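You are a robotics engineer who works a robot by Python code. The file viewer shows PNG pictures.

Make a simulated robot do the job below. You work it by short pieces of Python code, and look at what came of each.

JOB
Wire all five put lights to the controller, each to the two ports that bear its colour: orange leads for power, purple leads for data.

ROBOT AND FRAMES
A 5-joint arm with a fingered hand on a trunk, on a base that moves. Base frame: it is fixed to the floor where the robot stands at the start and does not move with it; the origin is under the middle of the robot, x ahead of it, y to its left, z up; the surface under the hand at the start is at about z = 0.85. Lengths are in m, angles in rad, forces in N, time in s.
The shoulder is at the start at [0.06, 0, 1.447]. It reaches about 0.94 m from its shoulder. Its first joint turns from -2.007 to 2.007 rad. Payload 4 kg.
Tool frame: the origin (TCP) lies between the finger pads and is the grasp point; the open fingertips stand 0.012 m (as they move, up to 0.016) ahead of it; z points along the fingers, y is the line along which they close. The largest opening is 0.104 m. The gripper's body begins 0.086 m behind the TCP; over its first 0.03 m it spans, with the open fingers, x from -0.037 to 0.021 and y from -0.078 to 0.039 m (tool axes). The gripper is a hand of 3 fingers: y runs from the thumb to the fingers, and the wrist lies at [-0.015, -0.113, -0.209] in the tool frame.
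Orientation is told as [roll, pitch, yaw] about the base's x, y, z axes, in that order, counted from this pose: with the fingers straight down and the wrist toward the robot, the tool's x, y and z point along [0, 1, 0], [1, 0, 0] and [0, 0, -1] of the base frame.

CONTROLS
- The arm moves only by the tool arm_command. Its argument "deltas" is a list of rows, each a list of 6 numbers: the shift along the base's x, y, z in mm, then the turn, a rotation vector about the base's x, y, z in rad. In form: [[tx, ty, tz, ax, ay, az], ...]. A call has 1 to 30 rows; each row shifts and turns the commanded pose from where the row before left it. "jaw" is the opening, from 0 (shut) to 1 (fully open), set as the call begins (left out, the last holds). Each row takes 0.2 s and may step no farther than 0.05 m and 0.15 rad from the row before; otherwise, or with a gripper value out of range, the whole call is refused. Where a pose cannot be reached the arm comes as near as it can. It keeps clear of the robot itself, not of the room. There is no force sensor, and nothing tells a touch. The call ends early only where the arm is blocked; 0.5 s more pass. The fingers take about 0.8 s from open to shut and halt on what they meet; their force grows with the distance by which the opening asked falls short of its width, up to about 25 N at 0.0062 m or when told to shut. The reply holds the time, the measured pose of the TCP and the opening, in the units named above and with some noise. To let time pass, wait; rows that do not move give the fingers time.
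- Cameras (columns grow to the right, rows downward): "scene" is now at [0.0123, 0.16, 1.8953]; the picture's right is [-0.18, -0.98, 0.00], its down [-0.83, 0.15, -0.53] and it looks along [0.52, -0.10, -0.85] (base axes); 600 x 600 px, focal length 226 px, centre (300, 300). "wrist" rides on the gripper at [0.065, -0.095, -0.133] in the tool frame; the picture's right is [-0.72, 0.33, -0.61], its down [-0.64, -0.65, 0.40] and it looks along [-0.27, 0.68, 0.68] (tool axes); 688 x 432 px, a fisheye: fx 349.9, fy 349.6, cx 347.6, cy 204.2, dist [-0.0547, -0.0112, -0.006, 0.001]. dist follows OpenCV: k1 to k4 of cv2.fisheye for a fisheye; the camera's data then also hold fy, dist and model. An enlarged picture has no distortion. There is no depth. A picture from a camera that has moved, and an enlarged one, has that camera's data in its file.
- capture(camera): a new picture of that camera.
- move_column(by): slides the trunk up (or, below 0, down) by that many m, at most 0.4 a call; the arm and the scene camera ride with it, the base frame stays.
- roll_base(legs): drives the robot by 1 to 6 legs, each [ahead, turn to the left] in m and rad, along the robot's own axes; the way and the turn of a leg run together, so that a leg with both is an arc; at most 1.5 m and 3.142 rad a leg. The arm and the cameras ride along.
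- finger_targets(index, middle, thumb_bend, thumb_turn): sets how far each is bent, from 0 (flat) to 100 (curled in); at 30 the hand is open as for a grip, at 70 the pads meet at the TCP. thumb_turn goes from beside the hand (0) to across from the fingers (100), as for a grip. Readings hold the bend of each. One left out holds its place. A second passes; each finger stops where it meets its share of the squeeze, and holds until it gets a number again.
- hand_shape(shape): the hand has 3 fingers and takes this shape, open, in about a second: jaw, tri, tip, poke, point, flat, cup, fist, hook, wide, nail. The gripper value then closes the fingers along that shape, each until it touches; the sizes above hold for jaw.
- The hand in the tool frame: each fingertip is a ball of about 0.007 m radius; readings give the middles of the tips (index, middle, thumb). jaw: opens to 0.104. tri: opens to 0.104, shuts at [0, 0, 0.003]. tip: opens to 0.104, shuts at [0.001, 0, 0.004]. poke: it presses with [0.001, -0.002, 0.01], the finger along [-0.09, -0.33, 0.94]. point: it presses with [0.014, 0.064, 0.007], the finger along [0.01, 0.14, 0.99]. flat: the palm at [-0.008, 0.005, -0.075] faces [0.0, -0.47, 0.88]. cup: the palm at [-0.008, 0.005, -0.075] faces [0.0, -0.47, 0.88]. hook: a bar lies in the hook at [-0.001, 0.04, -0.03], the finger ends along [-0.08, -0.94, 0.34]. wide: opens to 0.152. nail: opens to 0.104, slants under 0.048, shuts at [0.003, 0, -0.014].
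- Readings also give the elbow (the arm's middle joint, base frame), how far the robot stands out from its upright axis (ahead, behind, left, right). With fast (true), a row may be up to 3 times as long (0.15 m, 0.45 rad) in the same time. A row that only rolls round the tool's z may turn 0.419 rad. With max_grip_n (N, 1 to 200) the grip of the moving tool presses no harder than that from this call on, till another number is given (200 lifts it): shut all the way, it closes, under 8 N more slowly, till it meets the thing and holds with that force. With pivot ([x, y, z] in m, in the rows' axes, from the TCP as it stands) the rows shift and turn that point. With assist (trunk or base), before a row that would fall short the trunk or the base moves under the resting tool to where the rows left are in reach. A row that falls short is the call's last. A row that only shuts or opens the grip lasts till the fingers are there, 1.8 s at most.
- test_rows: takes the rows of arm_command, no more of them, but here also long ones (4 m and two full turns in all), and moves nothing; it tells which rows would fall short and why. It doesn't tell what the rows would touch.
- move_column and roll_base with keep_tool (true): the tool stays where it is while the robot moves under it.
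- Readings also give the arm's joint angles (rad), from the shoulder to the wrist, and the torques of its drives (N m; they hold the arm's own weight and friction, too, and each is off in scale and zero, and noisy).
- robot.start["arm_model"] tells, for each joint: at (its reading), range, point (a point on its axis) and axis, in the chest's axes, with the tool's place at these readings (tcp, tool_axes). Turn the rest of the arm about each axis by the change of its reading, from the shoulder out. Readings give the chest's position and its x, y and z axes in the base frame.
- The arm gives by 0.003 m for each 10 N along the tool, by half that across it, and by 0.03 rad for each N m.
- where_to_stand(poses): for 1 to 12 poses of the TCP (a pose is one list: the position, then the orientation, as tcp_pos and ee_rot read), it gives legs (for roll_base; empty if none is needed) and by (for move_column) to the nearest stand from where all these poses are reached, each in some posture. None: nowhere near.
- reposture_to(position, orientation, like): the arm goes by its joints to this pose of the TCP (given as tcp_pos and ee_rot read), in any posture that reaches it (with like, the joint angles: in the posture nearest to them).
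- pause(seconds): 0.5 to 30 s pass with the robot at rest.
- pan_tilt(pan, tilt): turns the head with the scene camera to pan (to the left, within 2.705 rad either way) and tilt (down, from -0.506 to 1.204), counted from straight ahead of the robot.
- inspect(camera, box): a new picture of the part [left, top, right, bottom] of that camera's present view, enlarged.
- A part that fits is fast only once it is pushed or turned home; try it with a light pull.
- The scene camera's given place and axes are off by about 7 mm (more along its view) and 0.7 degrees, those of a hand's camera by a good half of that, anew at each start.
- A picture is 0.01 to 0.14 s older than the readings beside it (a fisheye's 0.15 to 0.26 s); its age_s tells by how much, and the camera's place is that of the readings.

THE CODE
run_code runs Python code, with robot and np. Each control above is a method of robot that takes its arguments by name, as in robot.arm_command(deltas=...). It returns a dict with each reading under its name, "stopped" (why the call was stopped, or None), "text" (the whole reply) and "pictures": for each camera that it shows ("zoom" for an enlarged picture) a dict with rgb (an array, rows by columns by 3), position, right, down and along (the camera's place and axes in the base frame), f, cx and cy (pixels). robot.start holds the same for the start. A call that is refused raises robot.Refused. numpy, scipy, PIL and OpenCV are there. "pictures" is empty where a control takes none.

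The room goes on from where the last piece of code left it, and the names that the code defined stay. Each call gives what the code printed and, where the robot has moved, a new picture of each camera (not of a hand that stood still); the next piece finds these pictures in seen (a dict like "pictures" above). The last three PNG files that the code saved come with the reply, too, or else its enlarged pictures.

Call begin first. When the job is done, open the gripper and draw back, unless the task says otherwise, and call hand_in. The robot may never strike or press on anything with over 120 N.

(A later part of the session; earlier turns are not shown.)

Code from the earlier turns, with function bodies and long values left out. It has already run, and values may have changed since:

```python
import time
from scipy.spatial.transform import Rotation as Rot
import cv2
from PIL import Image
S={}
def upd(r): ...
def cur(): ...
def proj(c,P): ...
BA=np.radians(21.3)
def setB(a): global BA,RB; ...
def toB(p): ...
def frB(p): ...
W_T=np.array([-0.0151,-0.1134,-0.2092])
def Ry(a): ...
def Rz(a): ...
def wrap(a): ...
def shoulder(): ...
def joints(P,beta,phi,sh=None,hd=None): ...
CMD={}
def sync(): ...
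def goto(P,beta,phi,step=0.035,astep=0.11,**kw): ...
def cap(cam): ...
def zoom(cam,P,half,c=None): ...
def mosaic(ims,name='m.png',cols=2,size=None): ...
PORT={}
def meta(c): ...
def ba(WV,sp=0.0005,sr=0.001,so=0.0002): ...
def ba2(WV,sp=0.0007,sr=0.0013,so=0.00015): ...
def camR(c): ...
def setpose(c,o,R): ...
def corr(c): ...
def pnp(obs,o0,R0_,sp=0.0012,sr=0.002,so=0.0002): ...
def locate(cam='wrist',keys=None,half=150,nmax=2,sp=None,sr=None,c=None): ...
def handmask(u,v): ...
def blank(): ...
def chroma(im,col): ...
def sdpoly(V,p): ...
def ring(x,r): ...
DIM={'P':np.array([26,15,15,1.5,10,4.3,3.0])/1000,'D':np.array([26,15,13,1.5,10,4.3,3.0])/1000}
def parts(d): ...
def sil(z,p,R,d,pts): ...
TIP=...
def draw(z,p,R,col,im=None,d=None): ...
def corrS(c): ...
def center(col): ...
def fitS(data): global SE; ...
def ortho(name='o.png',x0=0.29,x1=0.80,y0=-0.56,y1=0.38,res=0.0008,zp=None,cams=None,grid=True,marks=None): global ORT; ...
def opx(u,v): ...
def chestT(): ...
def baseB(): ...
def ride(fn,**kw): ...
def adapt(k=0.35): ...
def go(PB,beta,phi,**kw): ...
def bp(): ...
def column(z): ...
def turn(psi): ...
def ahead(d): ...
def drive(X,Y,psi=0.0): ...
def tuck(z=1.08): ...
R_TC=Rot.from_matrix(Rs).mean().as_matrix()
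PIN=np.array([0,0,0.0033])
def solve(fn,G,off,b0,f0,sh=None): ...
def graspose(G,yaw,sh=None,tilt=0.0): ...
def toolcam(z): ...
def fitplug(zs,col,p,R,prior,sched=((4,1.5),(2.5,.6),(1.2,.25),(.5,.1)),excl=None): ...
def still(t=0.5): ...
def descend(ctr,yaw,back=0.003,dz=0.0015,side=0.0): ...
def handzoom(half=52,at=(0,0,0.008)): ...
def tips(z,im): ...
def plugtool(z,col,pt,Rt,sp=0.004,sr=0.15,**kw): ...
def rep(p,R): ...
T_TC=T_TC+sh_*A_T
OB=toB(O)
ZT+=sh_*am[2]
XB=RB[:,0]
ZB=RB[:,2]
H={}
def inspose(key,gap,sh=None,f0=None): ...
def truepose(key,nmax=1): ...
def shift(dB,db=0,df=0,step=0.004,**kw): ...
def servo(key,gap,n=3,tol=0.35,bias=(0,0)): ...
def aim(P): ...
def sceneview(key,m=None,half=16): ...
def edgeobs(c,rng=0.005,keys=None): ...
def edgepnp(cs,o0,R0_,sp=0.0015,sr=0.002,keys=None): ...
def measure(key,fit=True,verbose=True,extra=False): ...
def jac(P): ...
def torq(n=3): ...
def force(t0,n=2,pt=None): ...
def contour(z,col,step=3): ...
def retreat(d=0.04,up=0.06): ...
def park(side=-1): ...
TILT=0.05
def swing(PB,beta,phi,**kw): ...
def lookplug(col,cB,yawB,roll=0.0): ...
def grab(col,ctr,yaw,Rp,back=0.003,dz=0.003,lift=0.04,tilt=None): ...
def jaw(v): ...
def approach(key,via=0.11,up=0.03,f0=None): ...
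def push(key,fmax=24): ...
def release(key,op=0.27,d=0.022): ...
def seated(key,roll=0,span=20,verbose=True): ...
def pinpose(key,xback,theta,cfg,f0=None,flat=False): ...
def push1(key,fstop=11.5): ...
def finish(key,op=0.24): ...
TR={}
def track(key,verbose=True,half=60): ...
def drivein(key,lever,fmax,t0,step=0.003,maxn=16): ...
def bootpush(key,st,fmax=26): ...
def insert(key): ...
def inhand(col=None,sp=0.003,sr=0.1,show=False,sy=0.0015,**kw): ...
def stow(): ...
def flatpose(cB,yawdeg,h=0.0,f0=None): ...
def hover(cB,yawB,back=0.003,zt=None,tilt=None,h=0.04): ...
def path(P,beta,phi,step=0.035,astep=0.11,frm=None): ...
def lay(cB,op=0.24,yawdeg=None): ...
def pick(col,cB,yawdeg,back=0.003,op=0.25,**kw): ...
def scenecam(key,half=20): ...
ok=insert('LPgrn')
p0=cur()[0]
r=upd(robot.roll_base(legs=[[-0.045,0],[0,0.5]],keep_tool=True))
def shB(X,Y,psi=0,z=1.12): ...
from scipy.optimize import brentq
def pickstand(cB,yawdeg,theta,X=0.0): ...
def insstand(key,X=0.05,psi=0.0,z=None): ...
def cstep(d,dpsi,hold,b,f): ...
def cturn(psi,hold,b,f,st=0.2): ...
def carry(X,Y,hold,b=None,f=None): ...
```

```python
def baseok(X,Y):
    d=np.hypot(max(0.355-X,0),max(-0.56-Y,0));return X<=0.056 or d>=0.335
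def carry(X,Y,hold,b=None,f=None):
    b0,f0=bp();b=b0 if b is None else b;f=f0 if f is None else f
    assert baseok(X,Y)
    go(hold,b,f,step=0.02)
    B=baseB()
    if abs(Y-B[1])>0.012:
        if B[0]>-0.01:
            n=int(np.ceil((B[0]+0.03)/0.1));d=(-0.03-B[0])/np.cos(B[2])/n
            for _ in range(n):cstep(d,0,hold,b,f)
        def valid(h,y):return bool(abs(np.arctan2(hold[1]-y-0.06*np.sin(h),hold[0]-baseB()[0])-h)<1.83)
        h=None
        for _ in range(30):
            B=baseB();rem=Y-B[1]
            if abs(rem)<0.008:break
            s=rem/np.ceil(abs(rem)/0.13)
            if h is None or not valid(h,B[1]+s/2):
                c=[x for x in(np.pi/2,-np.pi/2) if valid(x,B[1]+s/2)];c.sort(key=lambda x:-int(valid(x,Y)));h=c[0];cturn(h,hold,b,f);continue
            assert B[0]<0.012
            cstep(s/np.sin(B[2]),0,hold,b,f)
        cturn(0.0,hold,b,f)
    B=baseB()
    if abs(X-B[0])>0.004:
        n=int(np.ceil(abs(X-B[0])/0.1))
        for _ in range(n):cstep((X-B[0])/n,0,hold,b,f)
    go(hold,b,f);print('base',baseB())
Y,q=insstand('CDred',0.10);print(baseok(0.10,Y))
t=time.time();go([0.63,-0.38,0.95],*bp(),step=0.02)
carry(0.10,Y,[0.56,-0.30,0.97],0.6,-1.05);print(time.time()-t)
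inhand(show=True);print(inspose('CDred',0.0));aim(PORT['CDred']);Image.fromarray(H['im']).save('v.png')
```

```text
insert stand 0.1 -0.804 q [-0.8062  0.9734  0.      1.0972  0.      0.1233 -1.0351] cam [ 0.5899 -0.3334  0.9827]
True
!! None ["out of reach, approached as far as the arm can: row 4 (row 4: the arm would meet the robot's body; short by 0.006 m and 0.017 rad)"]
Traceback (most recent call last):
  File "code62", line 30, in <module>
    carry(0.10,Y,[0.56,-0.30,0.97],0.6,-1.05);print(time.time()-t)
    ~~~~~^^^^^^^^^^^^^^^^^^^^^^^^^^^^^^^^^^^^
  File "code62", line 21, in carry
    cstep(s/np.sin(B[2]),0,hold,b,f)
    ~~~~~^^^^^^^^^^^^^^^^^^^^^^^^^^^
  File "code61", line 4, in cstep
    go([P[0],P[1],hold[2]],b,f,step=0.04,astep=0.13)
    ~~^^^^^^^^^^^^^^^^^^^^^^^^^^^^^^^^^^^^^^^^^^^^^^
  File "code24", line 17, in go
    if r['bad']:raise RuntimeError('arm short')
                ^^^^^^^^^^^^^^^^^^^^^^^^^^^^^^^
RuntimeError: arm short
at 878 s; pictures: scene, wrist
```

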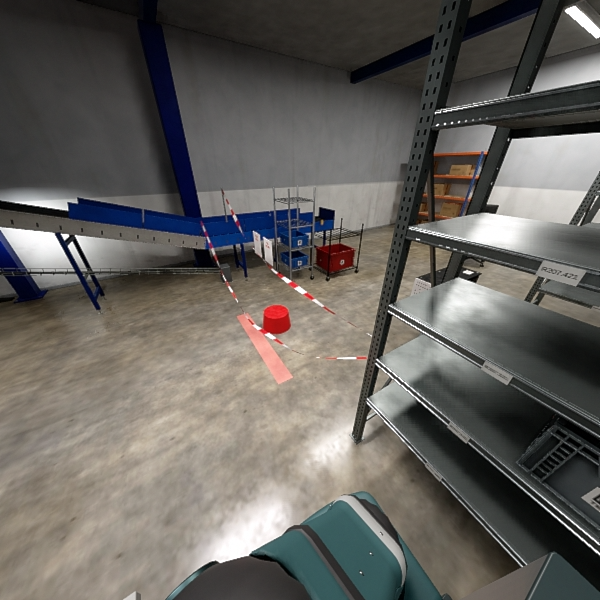

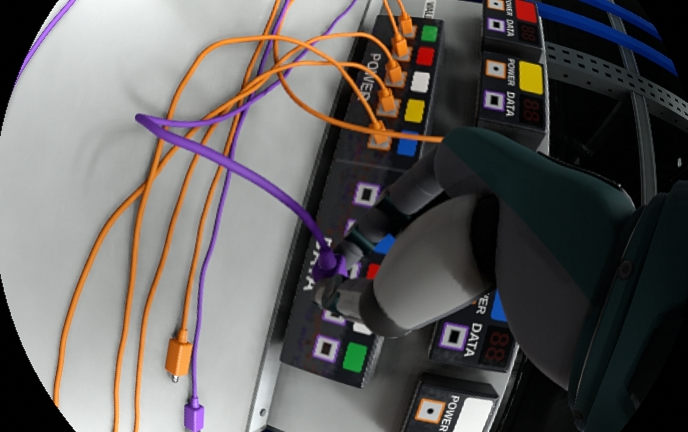

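```python
print(baseB(),S['joint angles'],toB(cur()[0]))
def carry(X,Y,hold,b=None,f=None):
    b0,f0=bp();b=b0 if b is None else b;f=f0 if f is None else f
    assert baseok(X,Y)
    B=baseB()
    if abs(B[2])<0.5:go(hold,b,f,step=0.02)
    if abs(Y-B[1])>0.012:
        if B[0]>-0.01 and abs(B[2])<0.5:
            n=int(np.ceil((B[0]+0.03)/0.1));d=(-0.03-B[0])/np.cos(B[2])/n
            for _ in range(n):cstep(d,0,hold,b,f)
        def valid(h,y):return bool(-1.84<np.arctan2(hold[1]-y-0.06*np.sin(h),hold[0]-baseB()[0])-h<1.42)
        h=None
        for _ in range(30):
            B=baseB();rem=Y-B[1]
            if abs(rem)<0.008:break
            s=rem/np.ceil(abs(rem)/0.13)
            if h is None or not valid(h,B[1]+s/2):
                c=[x for x in(np.pi/2,-np.pi/2) if valid(x,B[1]+s/2)];c.sort(key=lambda x:-int(valid(x,Y)));h=c[0];cturn(h,hold,b,f);continue
            assert B[0]<0.012
            cstep(s/np.sin(B[2]),0,hold,b,f)
        cturn(0.0,hold,b,f)
    B=baseB()
    if abs(X-B[0])>0.004:
        n=int(np.ceil(abs(X-B[0])/0.1))
        for _ in range(n):cstep((X-B[0])/n,0,hold,b,f)
    go(hold,b,f);print('base',baseB())
t=time.time()
ride(robot.roll_base,legs=[[0,0.12]])
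carry(0.10,Y,[0.56,-0.30,0.97],0.6,-1.05);print(time.time()-t)
inhand(show=True);print(inspose('CDred',0.0));aim(PORT['CDred']);Image.fromarray(H['im']).save('v.png')
```

```text
[-0.0303 -0.2972 -1.5738] [-1.803, 0.393, 0.0, 2.028, 0.0, -0.251, -1.052] [ 0.5624 -0.2431  0.9693]
base [ 0.0986 -0.8029  0.0004]
155.91065454483032
[-13.147   -2.1727  20.8664] n 116 0.079 width 0.0081
held: theta 43.0 skew -6.9 roll 4.3 pinch in plug frame [-22.7049  -1.3519   3.2704]
{'P': array([0.759 , 0.0363, 0.9305]), 'R': array([[-0.622 , -0.4012,  0.6724],
       [-0.3431,  0.9116,  0.2265],
       [-0.7038, -0.0898, -0.7047]]), 'b': np.float64(0.6646837867066336), 'f': np.float64(-1.1066167501193511), 'e': np.float64(0.160369804472274), 'q': array([-0.8169,  0.9553,  0.    ,  1.1111,  0.    ,  0.169 , -1.1066]), 'roll': np.float64(-9.255799555389501), 'cam': array([ 0.5827, -0.3374,  0.9875])}
at 956 s; pictures: scene, wrist, v.png
```

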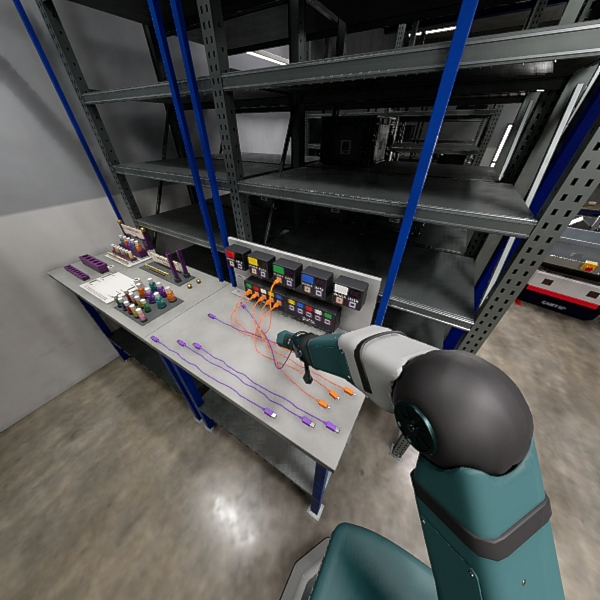

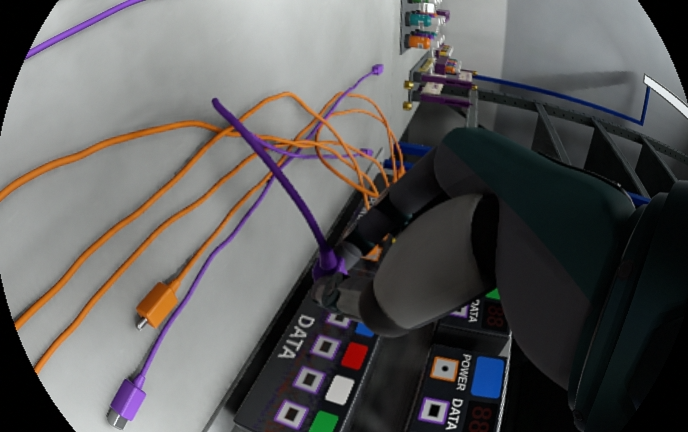

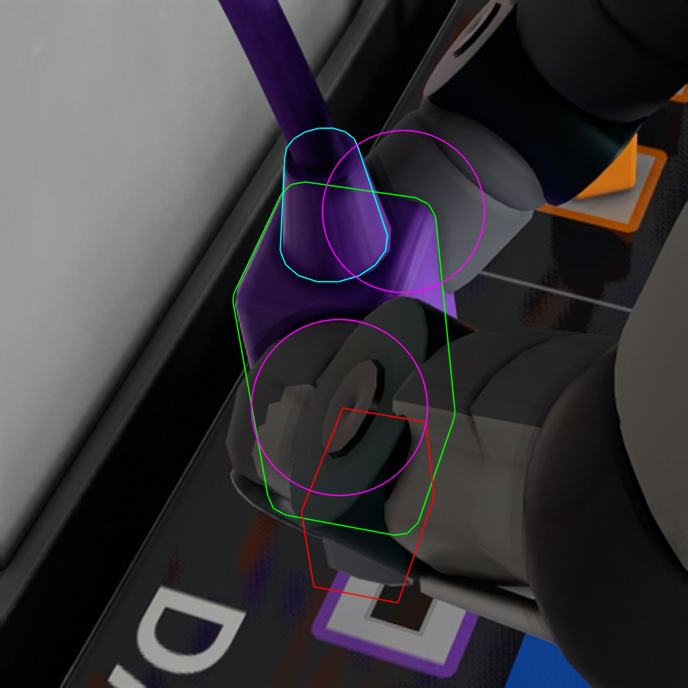

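```python
def inhand(col=None,sp=0.004,sr=0.12,show=False,sy=0.0012,multi=False,z=None):
    z=handzoom() if z is None else z;pt,Rt=H['pt'],H['Rt'];ft=np.array(S['fingertips']);ymid=(ft[0,1]-0.0073+ft[2,1]+0.0088)/2-0.0007
    def pr(p,R):
        c=p+R[:,0]*((PIN-p)@R[:,0])
        return np.r_[(p-pt)/sp,Rot.from_matrix(R@Rt.T).as_rotvec()/sr,(c[1]-ymid)/sy]
    p,R,i=fitplug([z],H['col'],pt,Rt,pr,sched=((2.5,.6),(1.2,.25),(.5,.1)))
    if multi or i['n']<0.85*H.get('nref',0) or i['med']>0.05:
        rng=np.random.default_rng(0)
        for k in range(10):
            dR=Rot.from_rotvec(rng.normal(0,0.09,3)).as_matrix();p0=PIN+dR@(pt-PIN)+rng.normal(0,0.001,3)
            p2,R2,i2=fitplug([z],H['col'],p0,dR@Rt,pr,sched=((1.5,.4),(.8,.2),(.5,.1)))
            if i2['n']>i['n']+2:p,R,i=p2,R2,i2
    if i['n']>60:H['pt'],H['Rt']=p,R
    else:print('BAD in-hand fit',i)
    H['im']=tips(z,draw(z,p,R,H['col']));H['z']=z;H['n']=i['n'];H['nref']=i['n']
    if show:print(p*1000,'n',i['n'],i['med'],'sd',i.get('sd'),'width',S['gripper_width']);rep(p,R)
inhand(show=True,multi=True);im=H['im'].copy()
for u,v in contour(H['z'],'D')[0]:cv2.circle(im,(int(u),int(v)),1,(255,255,0),-1)
c=corrS(cap('scene'));zs=corrS(zoom('scene',CMD['p'],16,c));im2=draw(zs,CMD['p']+CMD['R']@H['pt'],CMD['R']@H['Rt'],'D')
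mosaic([im,im2])
```

```text
[-12.8778  -3.2128  20.1672] n 118 0.09 sd [ 0.3749  0.7259  0.899  19.613   9.818  12.8   ] width 0.0085
held: theta 43.0 skew -7.1 roll 5.0 pinch in plug frame [-21.6066  -1.2989   3.199 ]
at 956 s; pictures: m.png
```

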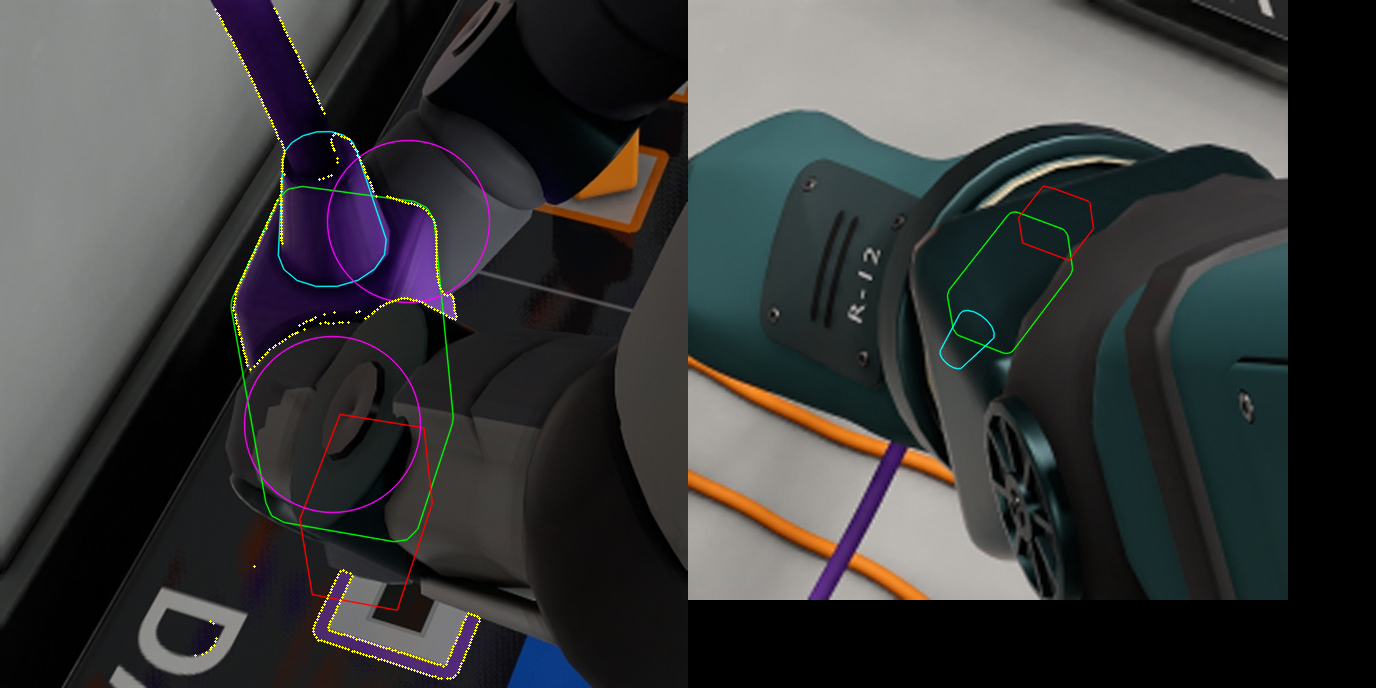

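```python
z=H['z'];im=z['rgb'].astype(float);im=(255*(im/255)**0.55).astype(np.uint8)
crop=cv2.resize(im[100:688,180:520],None,fx=2,fy=2,interpolation=cv2.INTER_CUBIC);Image.fromarray(crop).save('v.png');print(S['fingertips'])
```

```text
[[0.0008, 0.0092, 0.004], [-0.0081, -0.0018, -0.0577], [0.0005, -0.0123, 0.0021]]
at 956 s; pictures: v.png
```

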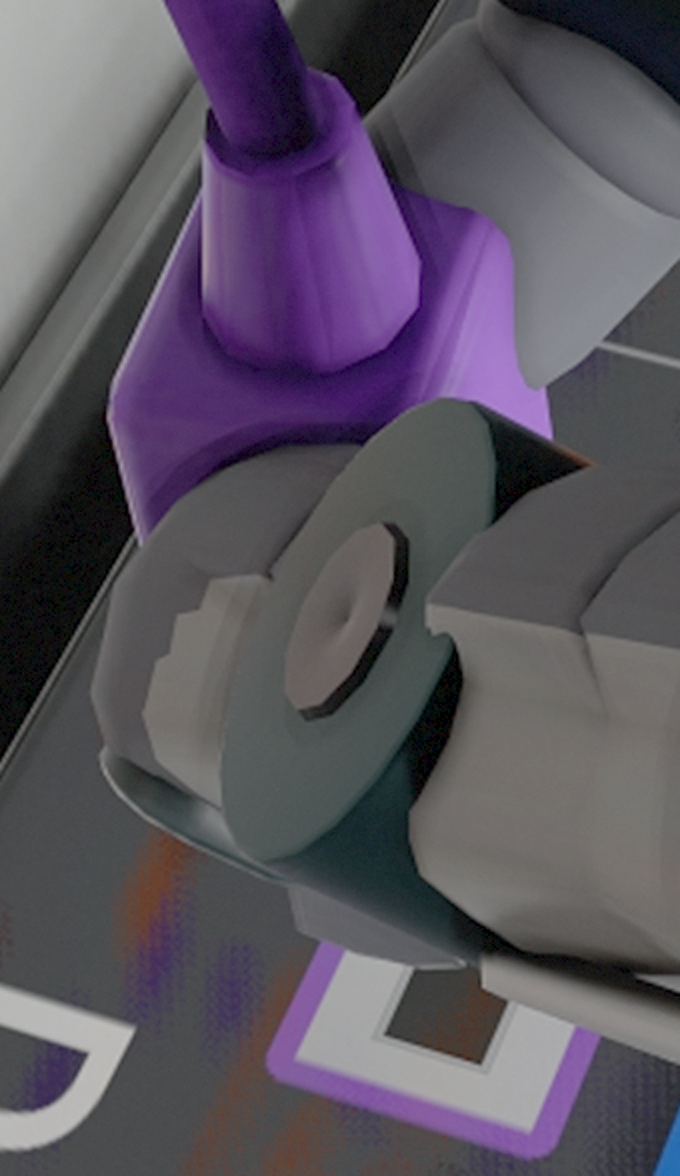

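```python
def padexcl(p,R,Pw=np.zeros(3),Rw=np.eye(3)):
    """drop outline points where a fingertip may cut the plug's edge"""
    ft=[Pw+Rw@np.array(S['fingertips'][k]) for k in (0,2)]
    def ex(z,c):
        bad=np.zeros(len(c),bool);d=DIM[H['col']]
        for t,rad in zip(ft,(0.0085,0.0)):
            if rad==0:continue
            l=R.T@(t-p)
            for sz in(-1,1):
                sy=np.sign(l[1]);e=np.array([0,sy*(d[1]/2-0.0006),sz*(d[2]/2-0.0006)]);h2=rad**2-np.sum((e[1:]-l[1:])**2)+0.002**2
                if h2<=0:continue
                h=np.sqrt(h2);x0=max(l[0]-h,-d[0]+0.002);x1=l[0]+h
                a,b=proj(z,np.array([p+R@(e+[x0,0,0]),p+R@(e+[x1,0,0])]));v=b-a;s=((c-a)@v)/(v@v);dist=np.abs((c-a)@np.array([v[1],-v[0]]))/np.linalg.norm(v)
                k=z['f']/((p-z['position'])@z['along']);bad|=(s>0)&(s<1)&(dist<0.003*k)
        return bad
    return ex
tp=np.array([(326.5,545),(331,565),(370,578.5),(405,583.5)])
z=H['z'];th=np.radians(44);u0=np.array([-np.cos(th),0,np.sin(th)]);y0=np.array([0,-np.sign(-H['Rt'][1,1]),0.]);Rt0=np.c_[u0,y0,np.cross(u0,y0)];pt0=H['pt'].copy();pt0[1]=-0.0015
def tipres(z,p,R,pts):return sdpoly(proj(z,TIP['D']@R.T+p),pts)/(z['f']/((p+0.01*R[:,0]-z['position'])@z['along']))*1000
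ims=[]
for usetip in (0,1):
    p,R=pt0,Rt0
    for it in range(2):
        pr=lambda p,R:np.r_[(p-pt0)/0.004,Rot.from_matrix(R@Rt0.T).as_rotvec()/[0.05,0.12,0.05],tipres(z,p,R,tp)/0.2*usetip]
        p,R,i=fitplug([z],'D',p,R,pr,sched=((2.5,.6),(1.2,.25),(.5,.1)),excl=padexcl(p,R))
    print(p*1000,(p+0.012*R[:,0])*1000,i,tipres(z,p,R,tp));rep(p,R);ims.append(draw(z,p,R,'D')[100:,150:550])
mosaic(ims)
```

```text
[-12.0568  -1.5238  18.6013] [-20.7311  -1.8813  26.8855] {'n': 100, 'med': 0.059, 'sd': array([ 0.4787,  0.746 ,  1.0865, 19.062 , 10.2069, 17.8162]), 'cost': np.float64(8.22912530441356)} [-0.6757  0.2044  0.5342  0.1961]
held: theta 43.7 skew -1.7 roll 1.0 pinch in plug frame [-19.9203  -0.6626   2.4593]
[-11.6991  -2.8005  16.3075] [-20.5257  -3.1292  24.4306] {'n': 89, 'med': 0.064, 'sd': array([ 0.5079,  0.768 ,  1.1799, 18.089 ,  6.3369, 17.2842]), 'cost': np.float64(8.17955578513415)} [-0.1075 -0.0591  0.2053 -0.1389]
held: theta 42.6 skew -1.6 roll 0.3 pinch in plug frame [-18.0919   0.7479   1.3966]
at 956 s; pictures: m.png
```

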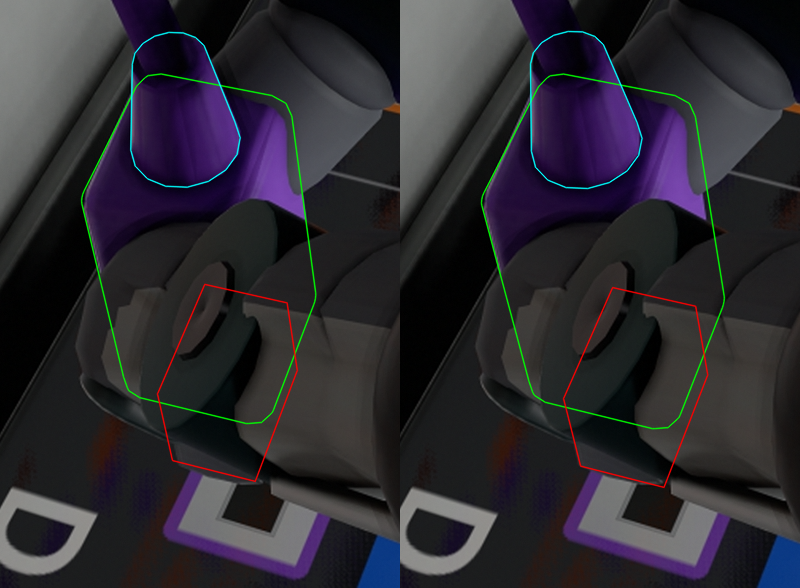

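```python
def inhand(col=None,sp=0.004,show=False,sy=0.001,multi=False,z=None):
    z=handzoom() if z is None else z;pt,Rt=H['pt'],H['Rt'];ft=np.array(S['fingertips']);ymid=(ft[0,1]-0.0073+ft[2,1]+0.0088)/2-0.0009
    def pr(p,R):
        c=p+R[:,0]*((PIN-p)@R[:,0])
        return np.r_[(p-pt)/sp,Rot.from_matrix(R@Rt.T).as_rotvec()/0.15,(c[1]-ymid)/sy,R[1,0]/0.05,(R[1,2]+0.02)/(0.05 if H['col']=='D' else 0.1)]
    def one(p,R,first):
        p,R,i=fitplug([z],H['col'],p,R,pr,sched=first,excl=padexcl(p,R))
        return fitplug([z],H['col'],p,R,pr,sched=((.8,.2),(.5,.1)),excl=padexcl(p,R))
    p,R,i=one(pt,Rt,((2.5,.6),(1.2,.25)))
    if multi or i['n']<0.8*H.get('nref',0):
        rng=np.random.default_rng(0)
        for k in range(8):
            dR=Rot.from_rotvec(rng.normal(0,1,3)*[0.04,0.12,0.04]).as_matrix();p2,R2,i2=one(PIN+dR@(pt-PIN)+rng.normal(0,0.001,3),dR@Rt,((1.5,.4),))
            if i2['n']>i['n']+4:p,R,i=p2,R2,i2
    if i['n']>55:H['pt'],H['Rt']=p,R
    else:print('BAD in-hand fit',i)
    H['im']=tips(z,draw(z,p,R,H['col']));H['z']=z;H['n']=i['n'];H['nref']=i['n']
    if show:print(p*1000,'n',i['n'],i['med'],'width',S['gripper_width']);rep(p,R)
def track(key,verbose=True,half=60,held=True):
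    col=key[1];c=cap('wrist');cc=corr(c)
    z=zoom('wrist',PORT[key]-0.016*XB,half,cc)
    o,Rc,i=edgepnp([c,z],cc['position'],camR(cc),sp=0.002,sr=0.003);z=setpose(z,o,Rc);Rw=Rc@R_TC.T;Pw=o-Rw@T_TC
    pts=contour(z,col,6)[0];best=None
    ex=padexcl(PORT[key]+TR['x']/1000*XB,TR['R'],Pw,Rw);pts=pts[~ex(z,pts)]
    for dyw,dpt in((0,0),(.07,0),(-.07,0),(0,.07),(0,-.07)):
        R0_=RB@Rz(dyw)@Ry(dpt)@RB.T@TR['R']
        for dx in np.arange(max(-13,TR['x']-2),0.6,0.7):
            p0=PORT[key]+dx/1000*R0_[:,0];sc=np.exp(-(sil(z,p0,R0_,DIM[col],pts)/0.5)**2).sum()*(1 if dyw==dpt==0 else 0.9)
            if best is None or sc>best[0]:best=(sc,p0,R0_)
    _,p0,R0_=best
    def pr(p,R):
        mo=toB(p+R[:,0]*((PORT[key]-p)@XB)/(R[:,0]@XB)-PORT[key]);w=toB(Rot.from_matrix(R@R0_.T).as_rotvec())
        return np.r_[((p-p0)@XB)/0.004,mo[1:]/0.0004,w/[0.15,0.12,0.12],(R[:,1]@ZB)/0.05 if col=='D' else 0]
    p,R,j=fitplug([z],col,p0,R0_,pr,sched=((1.5,.4),(.8,.2),(.5,.1)),excl=padexcl(p0,R0_,Pw,Rw))
    e=toB(p-PORT[key])*1000;rpy=np.degrees(Rot.from_matrix(RB.T@R).as_euler('xyz'))
    if j['n']>60:TR.update(R=R,x=e[0])
    TR['im']=draw(z,p,R,col)
    if verbose:print('   x',round(e[0],2),'rpy',rpy.round(1),'n',j['n'])
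    return e[0],rpy,j['n']
def drivein(key,lever,fmax,t0,step=0.003,maxn=16):
    lat=np.zeros(2);F=np.zeros(3);x=-9
    for k in range(maxn):
        adv=step if F[0]<fmax-3 else 0.0012
        if np.abs(lat).max()>0.0017 and x<-1:adv=0.0005
        shift([adv,*lat]);F=force(t0,2);print(round(adv*1000,1),(lat*1000).round(1),'F',F.round(1),end='')
        x,rpy,n=track(key)
        lat=np.clip(0.7*lever*np.tan(np.radians([rpy[2],-rpy[1]])),-0.002,0.002)*(np.abs([rpy[2],rpy[1]])>1.0) if n>65 else np.zeros(2)
        if x>-0.8 and n>65 and F[0]>11:return True,F
        if F[0]>fmax:break
    return False,F
H['pt'],H['Rt']=p,R;H['nref']=0;inhand(show=True)
approach('CDred',via=0.10,up=0.02)
m=servo('CDred',0.004,tol=0.6);rep(H['pt'],H['Rt']);Image.fromarray(H['im']).save('v.png')
```

```text
[-11.679   -1.9498  17.7099] n 97 0.045 width 0.0085
held: theta 43.7 skew -1.3 roll 1.0 pinch in plug frame [-19.0477  -0.0542   2.0642]
roll -2.4 e 0.0425 q [-0.8117  0.9546  0.      1.1314  0.      0.1104 -1.04  ] cam [ 0.5824 -0.3341  0.9821]
tip [-11.78   1.43  -0.88] front [-23.78   1.42  -0.86] rpy [-0.3  0.1  0. ] edges 86 0.66 fit 97 off [-0.7  1.  -0.7]
tip [-4.78 -0.72 -0.44] front [-16.77  -0.23  -0.39] rpy [ 0.   0.2 -2.3] edges 101 0.64 fit 97 off [-1.3  1.4 -0.6]
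tip [-2.78 -0.83  0.39] front [-14.76  -0.17   0.28] rpy [ 0.2 -0.5 -3.2] edges 99 0.68 fit 98 off [-0.7  1.  -0.6]
tip [-4.25  0.35 -0.08] front [-16.23   0.98  -0.16] rpy [ 0.3 -0.4 -3. ] edges 101 0.69 fit 93 off [-1.   1.2 -0.6]
held: theta 43.9 skew -2.9 roll 0.4 pinch in plug frame [-19.508    0.2664   2.1866]
at 965 s; pictures: scene, wrist, v.png
```

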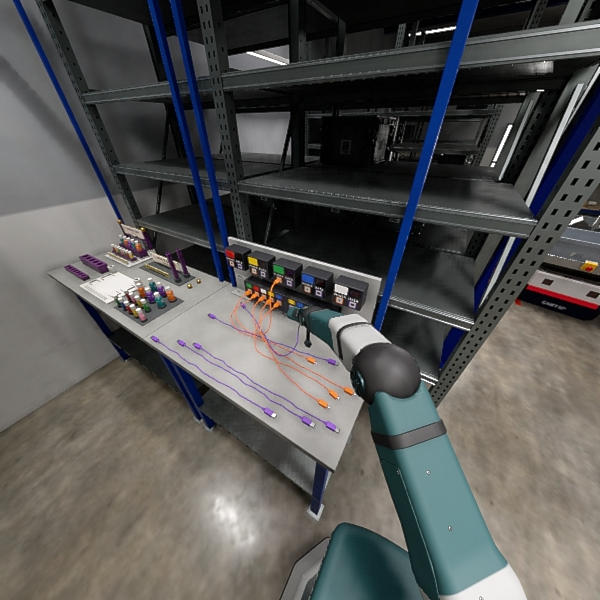

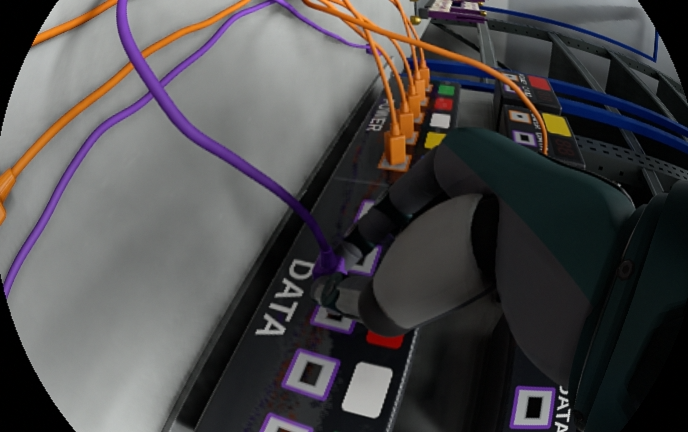

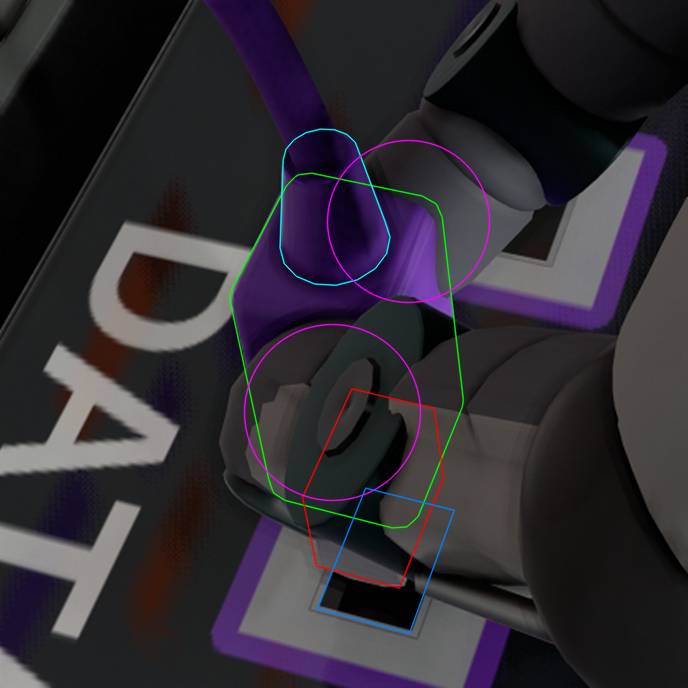

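```python
shift([0.002,-0.0003,-0.0007]);ok=insert('CDred');print(ok)
```

```text
1.5 [1.5 0.  0. ] | 3.0 [-0.3 -0.6  0.1] | 4.5 [ 1.2 -0.6  0.4] | 6.0 [ 2.9 -0.6  0.4] | 
tip [ 2.32 -0.02 -0.14] front [-9.66  0.53 -0.3 ] rpy [ 0.5 -0.8 -2.7] edges 98 0.61 fit 99 off [-1.7  1.1 -0.3]
2.5 [0. 0.] F [ 3.2 -0.9 -0.1]   x -7.0 rpy [-0.2 -0.3 -1.7] n 94
2.5 [-0.5  0. ] F [ 6.3 -1.3  0.4]   x -5.83 rpy [-0.2 -0.4 -2.5] n 103
2.5 [-0.7  0. ] F [ 8.5 -1.9  0.3]   x -4.36 rpy [-0.1  0.4 -3.1] n 110
2.5 [-0.8 -0. ] F [10.4 -2.7 -0.3]   x -1.38 rpy [-1.7  0.1 -0.7] n 110
2.5 [-0. -0.] F [ 9.  -2.3  0.6]   x -0.29 rpy [-1.4  0.6  0.1] n 106
2.5 [ 0. -0.] F [12.4 -2.6  0.2]   x 0.55 rpy [-1.4  0.2 -0.6] n 118
pull [-4.  -2.9 -0.2]   x -0.57 rpy [-1.7  0.3  1.7] n 86
CDred SEAT front [-0.11 -0.    0.12] rpy [-1.4 -0.8  0.7] n 169 0.032 edges 123
True
at 994 s; pictures: scene, wrist, m.png
```

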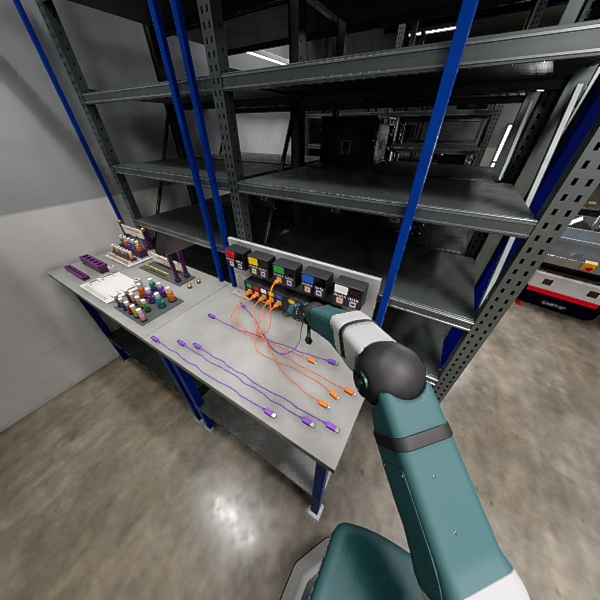

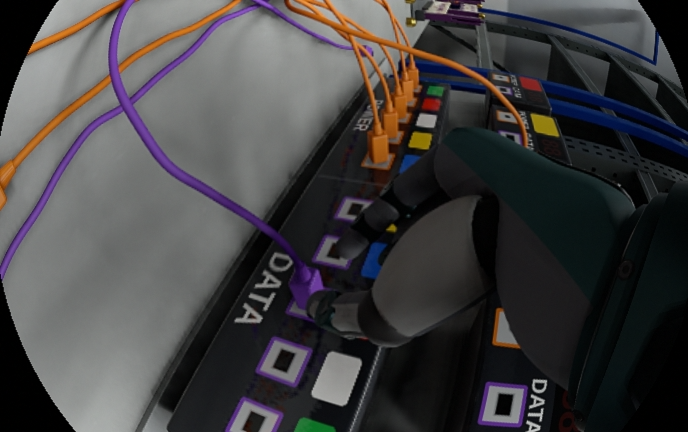

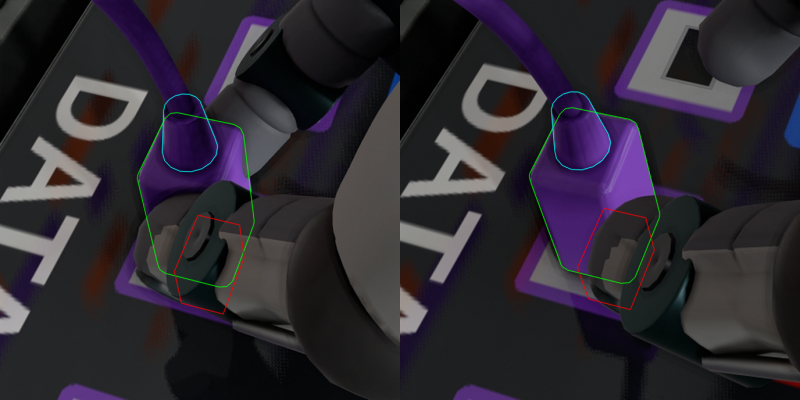

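```python
retreat(0.035,0.07);stow();drive(0.0,-0.15,0.0);park();ortho()
```

```text
base [-0.001  -0.1533  0.0012] [0.0515, -0.1429, 0.37] [0.0543, -0.1434, 1.0705]
at 1022 s; pictures: scene, wrist, o.png
```

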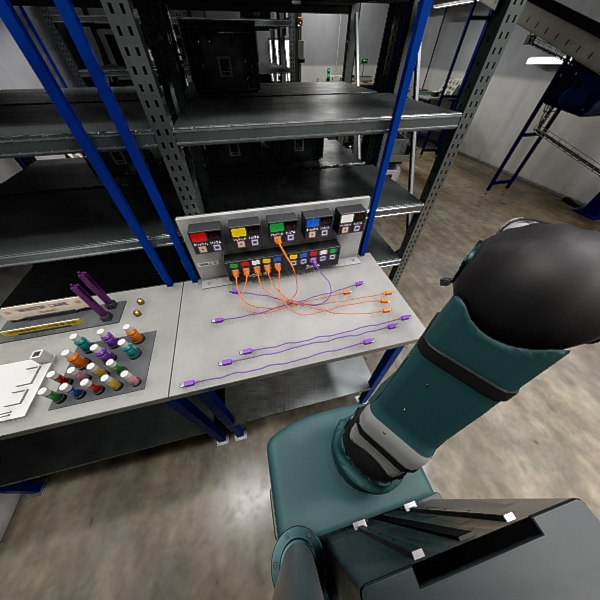

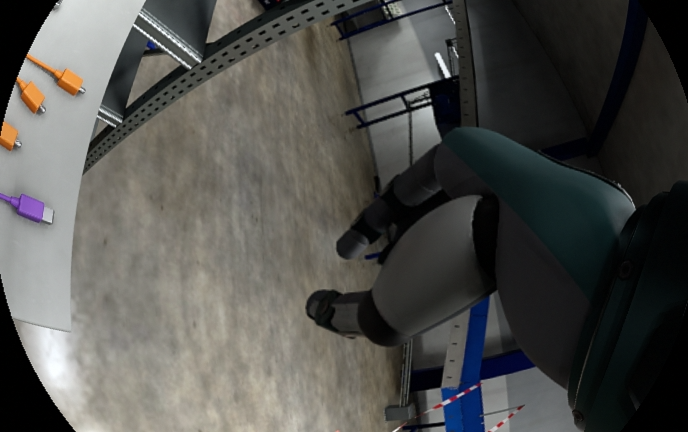

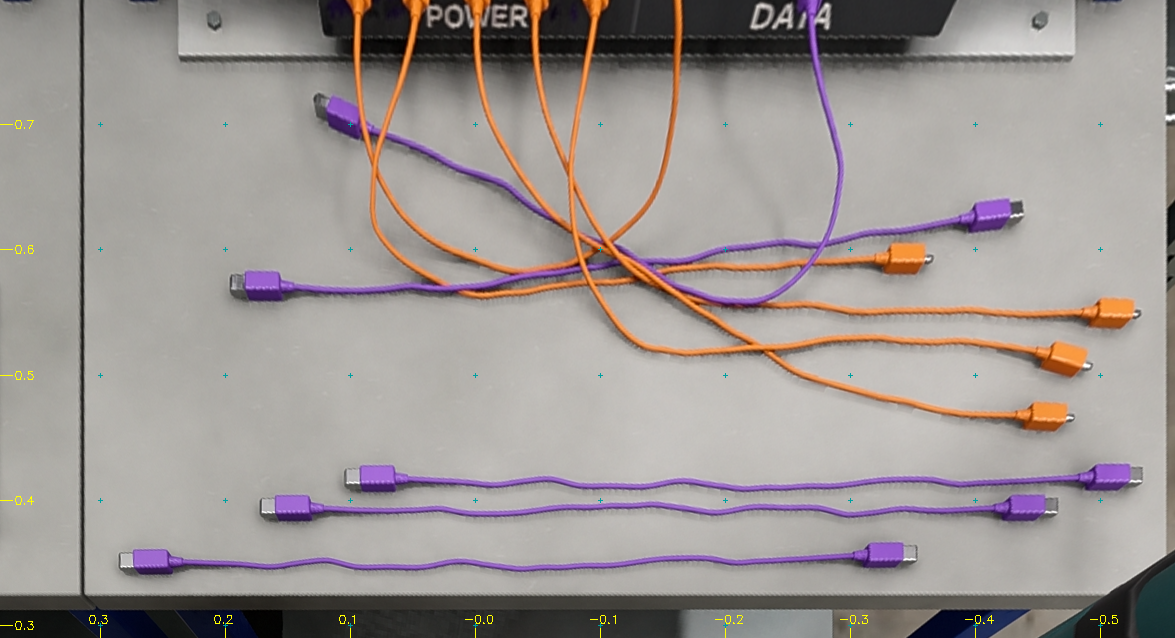

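```python
def facepic(z,y0,y1,z0,z1,res=0.0005):
    ys=np.arange(y1,y0,-res);zs=np.arange(z1,z0,-res)
    P=frB(np.stack(np.broadcast_arrays(OB[0],ys[None,:],zs[:,None]),-1).reshape(-1,3))
    uv=(proj(z,P).reshape(len(zs),len(ys),2)-0.5).astype(np.float32);out=cv2.remap(z['rgb'],uv[...,0],uv[...,1],cv2.INTER_CUBIC)
    for y in np.arange(np.ceil(y0*50)/50,y1,0.02):u=int((y1-y)/res);cv2.line(out,(u,0),(u,8),(255,255,0));cv2.putText(out,f'{y:.2f}',(u-14,20),0,0.35,(255,255,0))
    for zz in np.arange(np.ceil(z0*50)/50,z1,0.02):v=int((z1-zz)/res);cv2.line(out,(0,v),(8,v),(255,255,0));cv2.putText(out,f'{zz:.2f}',(10,v+4),0,0.35,(255,255,0))
    return out
zs=scenecam('CPgrn',32);Image.fromarray(facepic(zs,-0.02,0.24,0.84,1.08)).save('v.png')
Y,g=pickstand([0.712,0.118],84,-38,0.03)
for nm,t in dict(PIP=[0.005,0.05,-0.033],DIP=[0.002,0.034,-0.012],MCP=[0.012,0.04,-0.085],mPIP=[-0.011,0.028,-0.04],mMCP=[-0.015,0.035,-0.088],cam=T_TC,wrist=W_T).items():print(nm,toB(g['P']+g['R']@np.array(t)))
```

```text
scene edges 314 314 0.25 ['CPblu', 'CPgrn', 'CPred', 'CPwht', 'CPyel', 'LDred', 'LDyel', 'LPgrn', 'LPred', 'LPyel']
stand 0.03 0.79 theta -36.8 cfg 1 q None camz 0.935
PIP [0.7653 0.1353 0.8828]
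DIP [0.7471 0.1221 0.8686]
MCP [0.7611 0.1726 0.9207]
mPIP [0.7433 0.1289 0.8991]
mMCP [0.755  0.1534 0.9395]
cam [0.634  0.2603 0.935 ]
wrist [0.62   0.2404 1.0439]
at 1022 s; pictures: v.png
```

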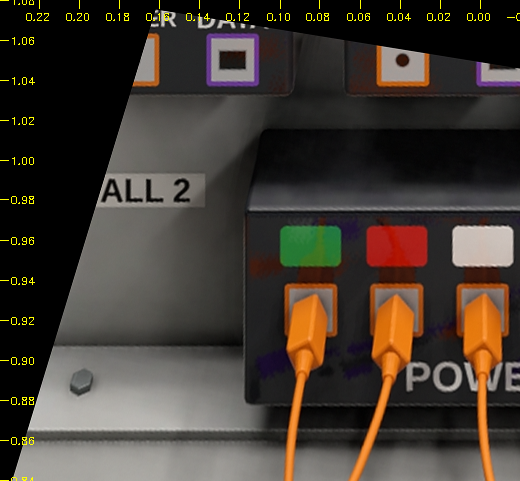

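```python
Y,g=pickstand([0.713,0.124],92,-33,0.05)
for nm,t in dict(PIP=[0.005,0.05,-0.033],DIP=[0.002,0.034,-0.012],MCP=[0.012,0.04,-0.085],mPIP=[-0.011,0.028,-0.04],mMCP=[-0.015,0.035,-0.088],cam=T_TC,wrist=W_T).items():print(nm,toB(g['P']+g['R']@np.array(t)))
stow();drive(0.05,Y,0.0)
G=frB([0.713,0.121,ZT+0.0095]);g=graspose(G,np.radians(92)+BA,tilt=TILT);print(g['theta'],g['q'])
swing(toB(g['P'])+[-0.06,0.06,0.13],g['b'],g['f']);go(toB(g['P'])+[-0.04,0.05,0.03],g['b'],g['f'],step=0.02)
ctr,yaw,im,Rp,i=lookplug('D',[0.706,0.106],np.radians(64));Image.fromarray(im).save('v.png')
```

```text
stand 0.05 0.57 theta -32.7 cfg 1 q [ 0.6155  0.9643  0.      1.2461  0.      0.1373 -0.8591] camz 0.944
PIP [0.7636 0.1466 0.8845]
DIP [0.7473 0.1322 0.8693]
MCP [0.7544 0.1803 0.925 ]
mPIP [0.7427 0.1362 0.9002]
mMCP [0.751  0.1591 0.9423]
cam [0.6166 0.2488 0.9445]
wrist [0.6057 0.2195 1.0516]
base [ 0.0501  0.576  -0.0038] [-0.1619, 0.5566, 0.367] [-0.1608, 0.5554, 1.0694]
-33.2016690546056 [ 0.6177  0.9703  0.      1.2333  0.      0.1391 -0.8683]
plug [0.702  0.1059 0.8593] yaw 62.1 tilt [-1.  -3.4] 52 0.039
at 1045 s; pictures: scene, wrist, v.png
```

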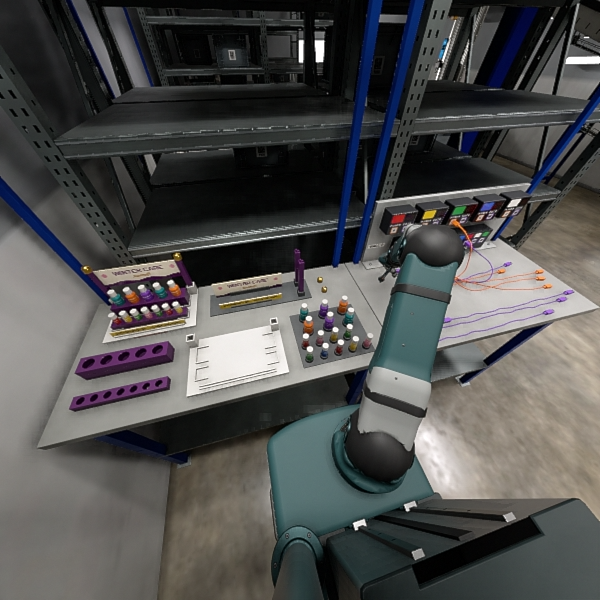

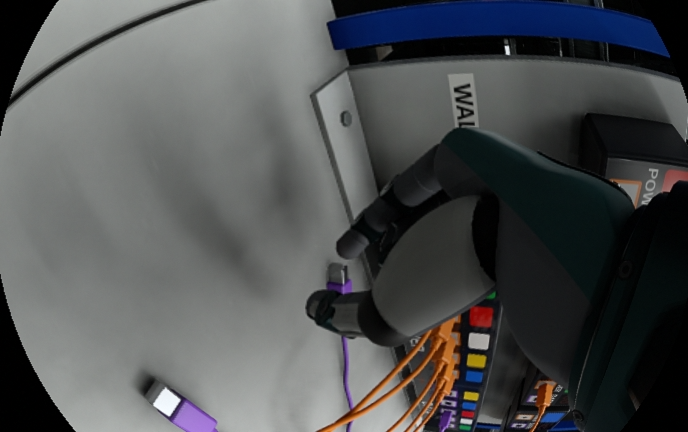

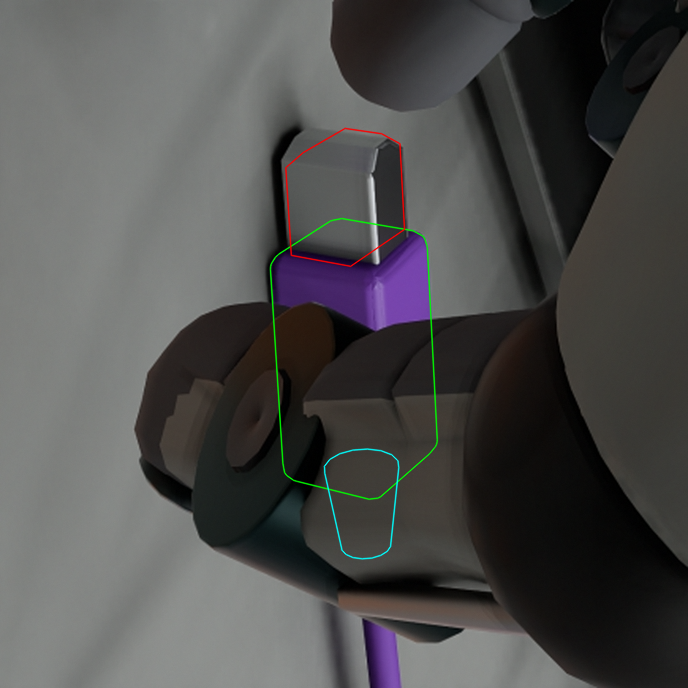

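```python
go(toB(CMD['p'])+[-0.015,-0.015,0.0],*bp(),step=0.02);jaw(0.3)
ctr,yaw,im,Rp,i=lookplug('D',[0.705,0.106],np.radians(64),roll=np.pi/2)
fr=ctr+0.0145*Rp[:,0];print('front',toB(fr))
G=np.r_[fr[:2],ZT+0.011];g=graspose(G,np.radians(90)+BA,tilt=0.03);b,f=g['b'],g['f']
goto(g['P']+frB([0,0.03,0.025]),b,f,step=0.015);t0=torq(3)
for s in (0.75,0.55,0.4,0.25,0.12,0.0):
    goto(g['P']+frB([0,0.03,0.02])*s,b,f,step=0.005);F=force(t0,1,PIN);print(s,F.round(1))
    if np.linalg.norm(F)>2.5:break
z=handzoom(70);mosaic([im,tips(z,z['rgb'].copy())],size=560)
```

```text
plug [0.7038 0.1035 0.858 ] yaw 64.5 tilt [-0.4 57.3] 194 0.044
front [0.7101 0.1165 0.8579]
0.75 [-0.7  1.1  1.4]
0.55 [-0.3  0.8  0.8]
0.4 [-1.3  1.1  1.9]
at 1054 s; pictures: scene, wrist, m.png
```

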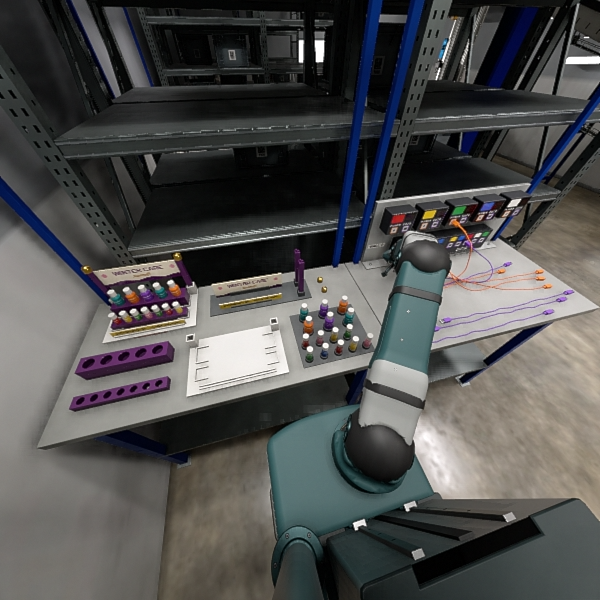

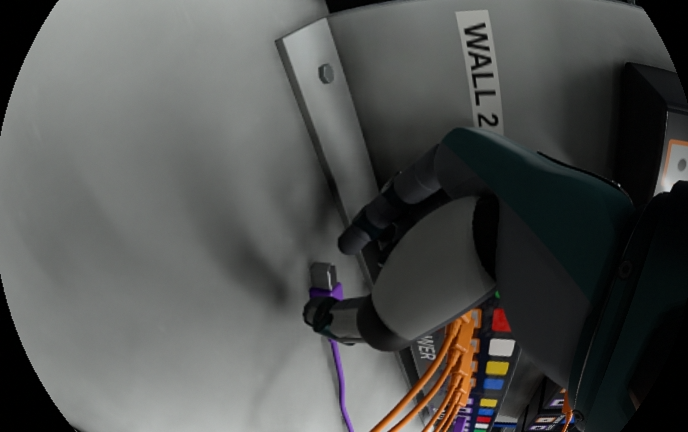

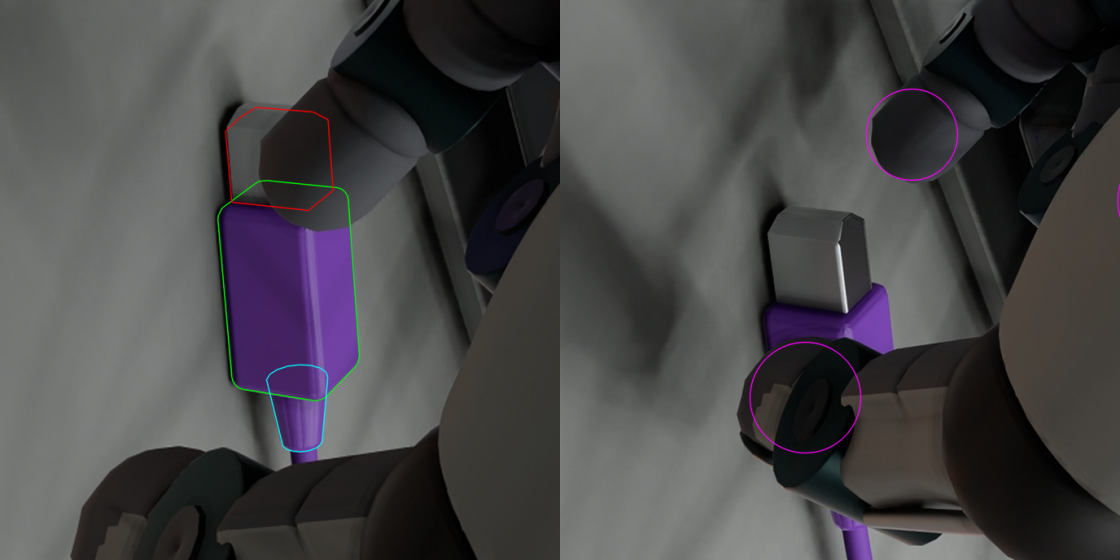

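```python
t0=torq(4)
for s in (0.25,0.12,0.0):
    goto(g['P']+frB([0,0.03,0.02])*s,b,f,step=0.005);F=force(t0,2,PIN);print(s,F.round(1))
    if F[1]<-2.5 or F[2]<-2.5 or F[0]>2.5:break
upd(robot.arm_command(deltas=[[0]*6],jaw=0.0));still();print(S['gripper_width'],force(t0,2,PIN))
z=handzoom(70);im0=tips(z,z['rgb'].copy())
goto(CMD['p']+frB([0,0.012,0.002]),b,f,step=0.004);goto(CMD['p']+frB([-0.02,0.03,0.003]),b,f,step=0.008);still();print(S['gripper_width'],force(t0,2,PIN))
z=handzoom(70);mosaic([im0,tips(z,z['rgb'].copy())],size=560)
```

```text
0.25 [0.2 0.2 0.1]
0.12 [-0.4  0.3  0.5]
0.0 [ 0.9 -2.2 -0.5]
0.0059 [ 0.1561  0.942  -0.5263]
0.0065 [ 0.9734 -1.0828 -1.6754]
at 1068 s; pictures: scene, wrist, m.png
```

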